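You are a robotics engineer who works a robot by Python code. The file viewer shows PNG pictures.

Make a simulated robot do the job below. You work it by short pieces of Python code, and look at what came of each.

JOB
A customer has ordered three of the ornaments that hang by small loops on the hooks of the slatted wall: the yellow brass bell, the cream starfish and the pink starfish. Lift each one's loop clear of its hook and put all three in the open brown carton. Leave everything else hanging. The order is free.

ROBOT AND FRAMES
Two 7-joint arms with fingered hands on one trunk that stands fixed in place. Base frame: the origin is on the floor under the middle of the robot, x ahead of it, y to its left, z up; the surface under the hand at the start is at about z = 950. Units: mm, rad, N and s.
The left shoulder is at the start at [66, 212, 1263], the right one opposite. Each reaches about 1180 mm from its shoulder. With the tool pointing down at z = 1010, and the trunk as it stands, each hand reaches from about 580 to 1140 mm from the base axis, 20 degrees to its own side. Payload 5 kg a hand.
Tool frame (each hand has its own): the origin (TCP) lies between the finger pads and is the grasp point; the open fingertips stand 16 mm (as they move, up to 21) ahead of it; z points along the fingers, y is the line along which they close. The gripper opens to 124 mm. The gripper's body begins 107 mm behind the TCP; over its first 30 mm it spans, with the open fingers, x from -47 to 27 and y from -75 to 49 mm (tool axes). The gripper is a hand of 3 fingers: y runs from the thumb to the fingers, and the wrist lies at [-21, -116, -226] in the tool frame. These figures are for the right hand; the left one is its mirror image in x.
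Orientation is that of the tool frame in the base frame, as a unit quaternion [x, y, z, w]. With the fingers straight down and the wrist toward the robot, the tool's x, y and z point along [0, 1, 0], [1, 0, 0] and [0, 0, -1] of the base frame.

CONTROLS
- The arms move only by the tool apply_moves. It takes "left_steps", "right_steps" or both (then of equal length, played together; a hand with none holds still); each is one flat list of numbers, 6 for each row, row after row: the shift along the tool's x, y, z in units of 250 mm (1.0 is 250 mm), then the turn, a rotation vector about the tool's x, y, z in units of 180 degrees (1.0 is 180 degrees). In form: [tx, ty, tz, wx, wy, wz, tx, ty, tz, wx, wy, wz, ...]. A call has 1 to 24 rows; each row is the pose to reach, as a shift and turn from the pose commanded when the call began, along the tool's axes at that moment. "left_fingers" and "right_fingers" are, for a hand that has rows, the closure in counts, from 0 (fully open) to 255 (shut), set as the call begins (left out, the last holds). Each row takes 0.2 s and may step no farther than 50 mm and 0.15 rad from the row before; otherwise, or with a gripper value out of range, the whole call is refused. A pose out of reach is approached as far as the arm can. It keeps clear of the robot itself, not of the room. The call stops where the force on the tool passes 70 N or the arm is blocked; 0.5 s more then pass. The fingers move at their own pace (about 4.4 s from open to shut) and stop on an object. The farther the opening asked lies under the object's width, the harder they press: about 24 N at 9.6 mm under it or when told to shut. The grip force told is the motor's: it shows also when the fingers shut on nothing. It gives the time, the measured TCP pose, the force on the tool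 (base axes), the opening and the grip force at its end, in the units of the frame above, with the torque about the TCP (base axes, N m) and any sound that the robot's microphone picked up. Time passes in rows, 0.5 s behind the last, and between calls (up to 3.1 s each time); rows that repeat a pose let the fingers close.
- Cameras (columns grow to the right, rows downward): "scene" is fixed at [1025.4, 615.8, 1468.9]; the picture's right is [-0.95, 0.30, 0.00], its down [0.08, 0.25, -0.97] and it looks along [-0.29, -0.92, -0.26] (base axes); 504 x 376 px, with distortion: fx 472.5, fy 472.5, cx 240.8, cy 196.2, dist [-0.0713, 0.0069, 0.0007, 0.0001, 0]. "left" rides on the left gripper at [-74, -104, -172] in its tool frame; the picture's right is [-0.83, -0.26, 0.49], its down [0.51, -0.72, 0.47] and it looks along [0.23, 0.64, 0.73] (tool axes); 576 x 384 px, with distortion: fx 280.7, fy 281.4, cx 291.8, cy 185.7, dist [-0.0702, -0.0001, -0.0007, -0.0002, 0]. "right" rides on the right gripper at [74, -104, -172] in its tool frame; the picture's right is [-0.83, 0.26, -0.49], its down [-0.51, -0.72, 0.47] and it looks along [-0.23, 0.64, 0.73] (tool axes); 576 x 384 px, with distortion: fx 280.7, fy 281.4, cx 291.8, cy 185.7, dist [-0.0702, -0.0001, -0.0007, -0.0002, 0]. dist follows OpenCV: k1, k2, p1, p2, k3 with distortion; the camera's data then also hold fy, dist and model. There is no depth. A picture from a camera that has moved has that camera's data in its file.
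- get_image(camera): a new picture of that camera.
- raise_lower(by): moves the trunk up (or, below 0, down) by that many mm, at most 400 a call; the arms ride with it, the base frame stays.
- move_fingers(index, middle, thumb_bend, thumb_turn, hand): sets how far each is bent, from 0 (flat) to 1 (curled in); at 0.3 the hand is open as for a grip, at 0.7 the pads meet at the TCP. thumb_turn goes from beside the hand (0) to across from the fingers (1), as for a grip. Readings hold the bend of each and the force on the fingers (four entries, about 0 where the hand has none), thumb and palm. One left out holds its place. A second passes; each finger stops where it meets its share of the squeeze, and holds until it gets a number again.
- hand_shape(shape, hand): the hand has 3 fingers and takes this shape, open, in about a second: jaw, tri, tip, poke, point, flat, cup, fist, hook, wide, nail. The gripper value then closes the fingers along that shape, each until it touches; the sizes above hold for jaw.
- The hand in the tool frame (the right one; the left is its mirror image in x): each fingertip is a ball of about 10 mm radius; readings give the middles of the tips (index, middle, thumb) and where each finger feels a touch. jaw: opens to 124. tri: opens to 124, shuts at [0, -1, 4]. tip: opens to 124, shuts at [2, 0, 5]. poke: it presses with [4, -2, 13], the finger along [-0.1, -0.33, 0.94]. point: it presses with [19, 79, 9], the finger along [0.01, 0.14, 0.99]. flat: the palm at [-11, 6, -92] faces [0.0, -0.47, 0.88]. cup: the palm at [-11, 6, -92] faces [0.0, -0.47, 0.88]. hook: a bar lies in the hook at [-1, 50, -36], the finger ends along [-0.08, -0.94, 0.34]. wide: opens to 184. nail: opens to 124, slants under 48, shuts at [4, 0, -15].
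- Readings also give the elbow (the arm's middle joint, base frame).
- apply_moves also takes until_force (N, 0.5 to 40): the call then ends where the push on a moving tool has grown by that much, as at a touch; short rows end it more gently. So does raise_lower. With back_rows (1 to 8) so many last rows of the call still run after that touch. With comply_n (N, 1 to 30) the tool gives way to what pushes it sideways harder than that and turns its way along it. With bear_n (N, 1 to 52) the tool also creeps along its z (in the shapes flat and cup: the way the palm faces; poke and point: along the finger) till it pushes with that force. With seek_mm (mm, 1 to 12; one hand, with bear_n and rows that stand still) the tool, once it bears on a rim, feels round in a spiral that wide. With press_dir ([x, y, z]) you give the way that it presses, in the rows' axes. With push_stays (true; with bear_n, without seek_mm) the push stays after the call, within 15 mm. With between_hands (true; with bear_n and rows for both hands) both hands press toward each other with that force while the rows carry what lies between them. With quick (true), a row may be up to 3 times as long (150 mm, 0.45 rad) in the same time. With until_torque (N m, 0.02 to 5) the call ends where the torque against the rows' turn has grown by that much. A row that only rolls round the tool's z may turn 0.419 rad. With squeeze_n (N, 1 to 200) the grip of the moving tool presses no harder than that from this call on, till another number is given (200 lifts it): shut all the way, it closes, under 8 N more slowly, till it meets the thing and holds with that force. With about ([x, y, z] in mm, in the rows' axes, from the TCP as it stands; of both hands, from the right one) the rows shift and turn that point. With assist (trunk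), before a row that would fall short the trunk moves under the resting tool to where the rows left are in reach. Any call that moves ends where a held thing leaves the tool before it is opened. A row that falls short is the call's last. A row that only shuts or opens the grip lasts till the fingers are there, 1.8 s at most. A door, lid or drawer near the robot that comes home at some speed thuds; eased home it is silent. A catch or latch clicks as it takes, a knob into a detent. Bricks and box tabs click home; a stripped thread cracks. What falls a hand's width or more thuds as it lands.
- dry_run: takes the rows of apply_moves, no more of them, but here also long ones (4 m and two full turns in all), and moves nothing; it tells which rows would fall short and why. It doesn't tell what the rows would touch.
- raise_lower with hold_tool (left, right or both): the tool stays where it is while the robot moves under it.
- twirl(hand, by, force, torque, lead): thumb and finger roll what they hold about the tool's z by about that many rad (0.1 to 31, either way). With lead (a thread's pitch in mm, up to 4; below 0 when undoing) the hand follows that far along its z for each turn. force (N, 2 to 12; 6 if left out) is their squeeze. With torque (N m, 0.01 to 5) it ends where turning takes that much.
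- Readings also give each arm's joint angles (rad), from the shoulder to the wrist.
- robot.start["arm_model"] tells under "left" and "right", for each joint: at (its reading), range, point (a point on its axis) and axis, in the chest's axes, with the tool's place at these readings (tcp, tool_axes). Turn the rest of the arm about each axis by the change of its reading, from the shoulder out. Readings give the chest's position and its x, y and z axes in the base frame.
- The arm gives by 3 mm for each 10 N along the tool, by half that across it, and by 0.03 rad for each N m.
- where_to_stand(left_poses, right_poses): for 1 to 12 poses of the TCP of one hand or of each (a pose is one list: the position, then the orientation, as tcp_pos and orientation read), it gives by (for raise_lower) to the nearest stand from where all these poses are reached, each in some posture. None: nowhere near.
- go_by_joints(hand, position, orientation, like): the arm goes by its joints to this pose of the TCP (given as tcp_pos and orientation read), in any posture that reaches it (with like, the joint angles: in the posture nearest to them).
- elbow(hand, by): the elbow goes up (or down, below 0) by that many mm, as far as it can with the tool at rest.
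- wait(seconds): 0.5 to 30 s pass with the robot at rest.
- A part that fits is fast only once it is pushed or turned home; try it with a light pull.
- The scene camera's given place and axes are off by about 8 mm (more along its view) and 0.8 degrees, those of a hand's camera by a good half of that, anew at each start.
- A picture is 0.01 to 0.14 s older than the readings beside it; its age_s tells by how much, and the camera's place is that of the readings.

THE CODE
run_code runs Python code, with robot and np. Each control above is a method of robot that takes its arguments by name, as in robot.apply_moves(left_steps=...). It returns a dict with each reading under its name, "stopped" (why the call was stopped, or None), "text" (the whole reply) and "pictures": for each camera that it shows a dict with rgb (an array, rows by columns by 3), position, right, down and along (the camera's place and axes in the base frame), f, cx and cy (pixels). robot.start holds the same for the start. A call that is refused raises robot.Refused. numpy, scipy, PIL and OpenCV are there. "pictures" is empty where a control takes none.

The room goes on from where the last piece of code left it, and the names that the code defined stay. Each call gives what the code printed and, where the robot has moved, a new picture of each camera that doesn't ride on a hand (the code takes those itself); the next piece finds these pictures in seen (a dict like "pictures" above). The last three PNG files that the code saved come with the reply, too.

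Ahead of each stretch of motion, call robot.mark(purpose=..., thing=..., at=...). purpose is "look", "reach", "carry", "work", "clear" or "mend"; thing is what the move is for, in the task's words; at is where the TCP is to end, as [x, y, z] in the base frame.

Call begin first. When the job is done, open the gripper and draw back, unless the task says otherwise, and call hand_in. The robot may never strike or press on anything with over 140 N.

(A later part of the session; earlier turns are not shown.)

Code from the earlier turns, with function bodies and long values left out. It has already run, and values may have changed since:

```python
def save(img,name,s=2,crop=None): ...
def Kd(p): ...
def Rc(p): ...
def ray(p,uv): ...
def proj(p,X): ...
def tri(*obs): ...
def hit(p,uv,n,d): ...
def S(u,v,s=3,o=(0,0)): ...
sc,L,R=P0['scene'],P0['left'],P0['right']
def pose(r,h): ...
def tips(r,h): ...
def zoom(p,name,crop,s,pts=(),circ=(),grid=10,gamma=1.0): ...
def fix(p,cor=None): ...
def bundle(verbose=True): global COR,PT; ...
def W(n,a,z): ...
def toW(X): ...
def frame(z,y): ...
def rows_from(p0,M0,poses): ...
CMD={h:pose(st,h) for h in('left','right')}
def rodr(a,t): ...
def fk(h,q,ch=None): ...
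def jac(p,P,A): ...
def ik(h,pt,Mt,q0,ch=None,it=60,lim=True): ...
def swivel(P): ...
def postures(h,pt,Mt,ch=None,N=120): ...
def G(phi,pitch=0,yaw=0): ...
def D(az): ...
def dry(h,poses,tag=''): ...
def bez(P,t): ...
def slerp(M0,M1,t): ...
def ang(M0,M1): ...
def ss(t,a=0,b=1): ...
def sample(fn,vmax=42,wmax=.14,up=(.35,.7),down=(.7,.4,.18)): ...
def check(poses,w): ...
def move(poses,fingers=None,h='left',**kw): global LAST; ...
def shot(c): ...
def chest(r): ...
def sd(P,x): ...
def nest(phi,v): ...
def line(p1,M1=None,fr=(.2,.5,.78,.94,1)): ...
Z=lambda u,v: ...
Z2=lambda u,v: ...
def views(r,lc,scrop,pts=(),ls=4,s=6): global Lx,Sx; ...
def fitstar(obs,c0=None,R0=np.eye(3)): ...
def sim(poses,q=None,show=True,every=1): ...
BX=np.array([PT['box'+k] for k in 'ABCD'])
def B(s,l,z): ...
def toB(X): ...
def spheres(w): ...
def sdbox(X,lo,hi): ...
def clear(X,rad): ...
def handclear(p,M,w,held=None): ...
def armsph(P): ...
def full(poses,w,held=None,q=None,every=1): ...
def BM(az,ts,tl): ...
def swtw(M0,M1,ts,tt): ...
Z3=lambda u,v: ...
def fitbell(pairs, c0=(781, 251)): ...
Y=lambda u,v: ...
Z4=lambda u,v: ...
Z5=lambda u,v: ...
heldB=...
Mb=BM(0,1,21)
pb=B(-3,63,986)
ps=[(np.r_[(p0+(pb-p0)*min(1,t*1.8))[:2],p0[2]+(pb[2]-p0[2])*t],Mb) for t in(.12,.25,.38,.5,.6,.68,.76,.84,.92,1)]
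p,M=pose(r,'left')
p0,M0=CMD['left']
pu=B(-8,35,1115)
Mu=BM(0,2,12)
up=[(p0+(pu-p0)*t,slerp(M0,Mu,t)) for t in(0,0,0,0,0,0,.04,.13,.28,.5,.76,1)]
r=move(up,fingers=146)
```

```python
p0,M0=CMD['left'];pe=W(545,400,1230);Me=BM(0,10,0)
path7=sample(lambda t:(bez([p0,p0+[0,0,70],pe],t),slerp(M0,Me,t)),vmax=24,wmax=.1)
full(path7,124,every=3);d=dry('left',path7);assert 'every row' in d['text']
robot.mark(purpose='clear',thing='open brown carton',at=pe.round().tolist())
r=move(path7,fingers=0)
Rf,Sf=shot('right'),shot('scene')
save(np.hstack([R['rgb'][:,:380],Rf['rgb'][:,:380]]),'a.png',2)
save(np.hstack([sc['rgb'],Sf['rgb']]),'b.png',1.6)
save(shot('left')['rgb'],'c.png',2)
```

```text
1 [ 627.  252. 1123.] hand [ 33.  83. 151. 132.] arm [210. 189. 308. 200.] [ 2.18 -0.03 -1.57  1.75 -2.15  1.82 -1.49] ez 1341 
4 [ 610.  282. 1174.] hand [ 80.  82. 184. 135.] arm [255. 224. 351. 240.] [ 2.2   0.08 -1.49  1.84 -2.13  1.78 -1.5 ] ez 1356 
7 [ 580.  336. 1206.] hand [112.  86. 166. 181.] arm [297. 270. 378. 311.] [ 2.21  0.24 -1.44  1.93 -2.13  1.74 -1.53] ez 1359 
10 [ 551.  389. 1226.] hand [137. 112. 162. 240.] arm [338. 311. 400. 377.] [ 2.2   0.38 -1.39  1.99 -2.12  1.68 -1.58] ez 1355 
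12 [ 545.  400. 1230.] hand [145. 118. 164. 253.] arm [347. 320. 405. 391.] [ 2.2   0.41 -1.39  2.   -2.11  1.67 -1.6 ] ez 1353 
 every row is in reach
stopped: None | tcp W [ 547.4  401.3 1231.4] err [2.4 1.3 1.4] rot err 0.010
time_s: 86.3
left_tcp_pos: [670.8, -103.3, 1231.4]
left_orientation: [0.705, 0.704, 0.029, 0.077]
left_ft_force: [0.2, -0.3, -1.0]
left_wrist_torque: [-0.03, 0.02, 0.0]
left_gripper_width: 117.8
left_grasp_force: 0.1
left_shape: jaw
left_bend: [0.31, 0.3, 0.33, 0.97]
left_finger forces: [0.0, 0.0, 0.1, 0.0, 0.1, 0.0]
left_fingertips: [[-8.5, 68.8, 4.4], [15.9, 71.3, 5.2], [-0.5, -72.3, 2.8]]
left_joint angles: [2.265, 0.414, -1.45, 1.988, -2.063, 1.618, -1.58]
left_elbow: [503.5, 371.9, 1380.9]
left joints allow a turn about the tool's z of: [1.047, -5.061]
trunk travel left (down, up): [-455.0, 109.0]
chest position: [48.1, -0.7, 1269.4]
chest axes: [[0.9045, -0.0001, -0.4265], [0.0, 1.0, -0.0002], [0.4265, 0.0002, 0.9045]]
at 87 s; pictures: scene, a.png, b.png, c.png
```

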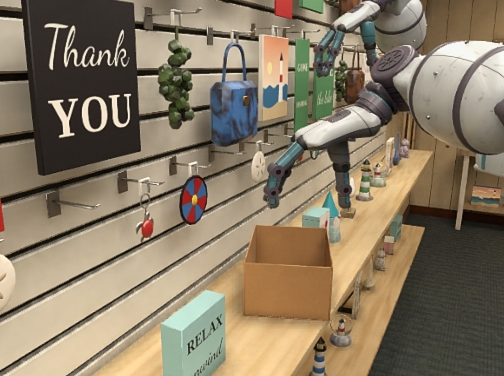

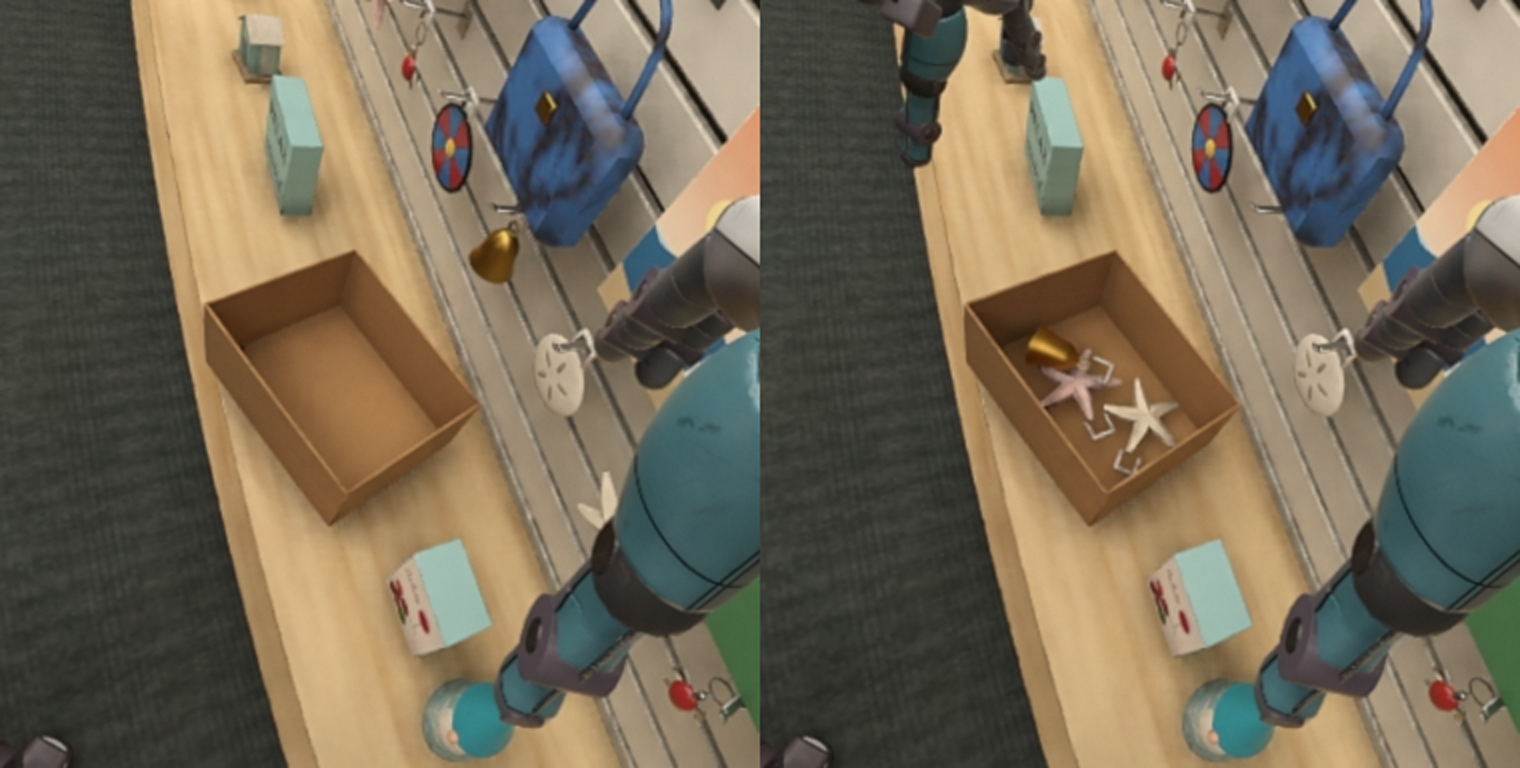

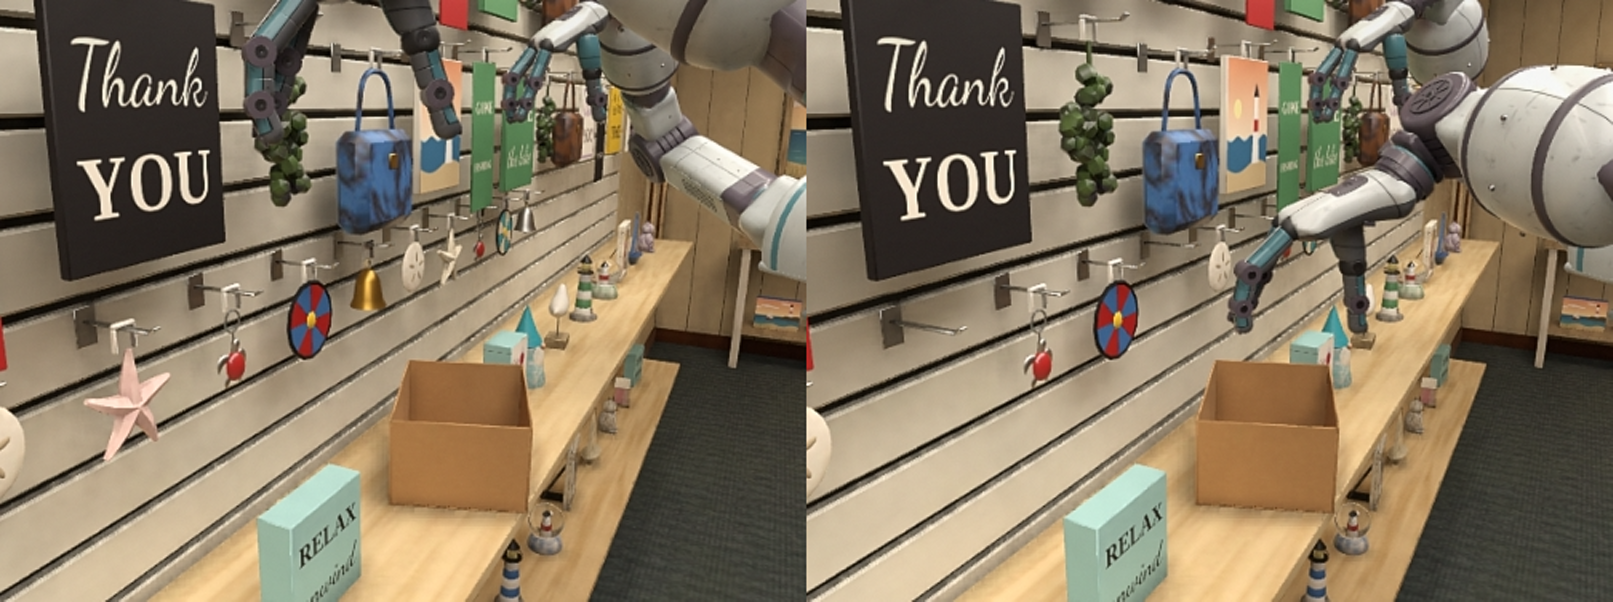

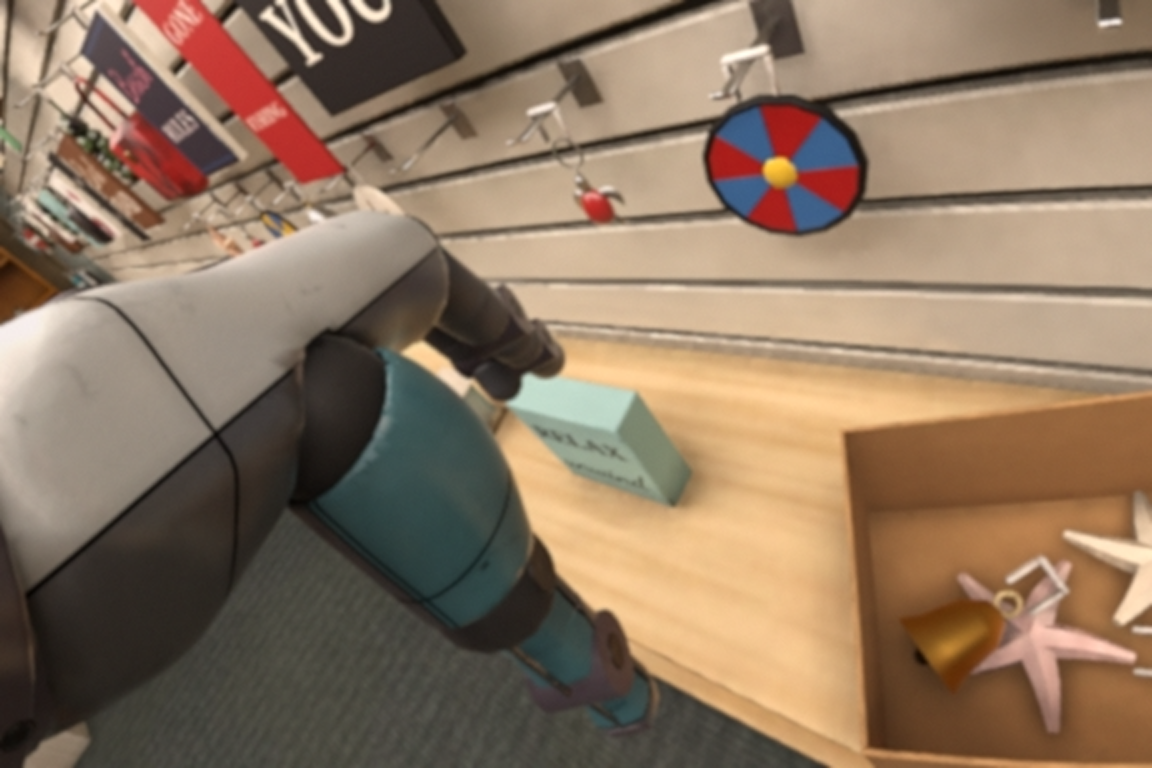

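Request:
hand_in()

```text
Handed in.
```

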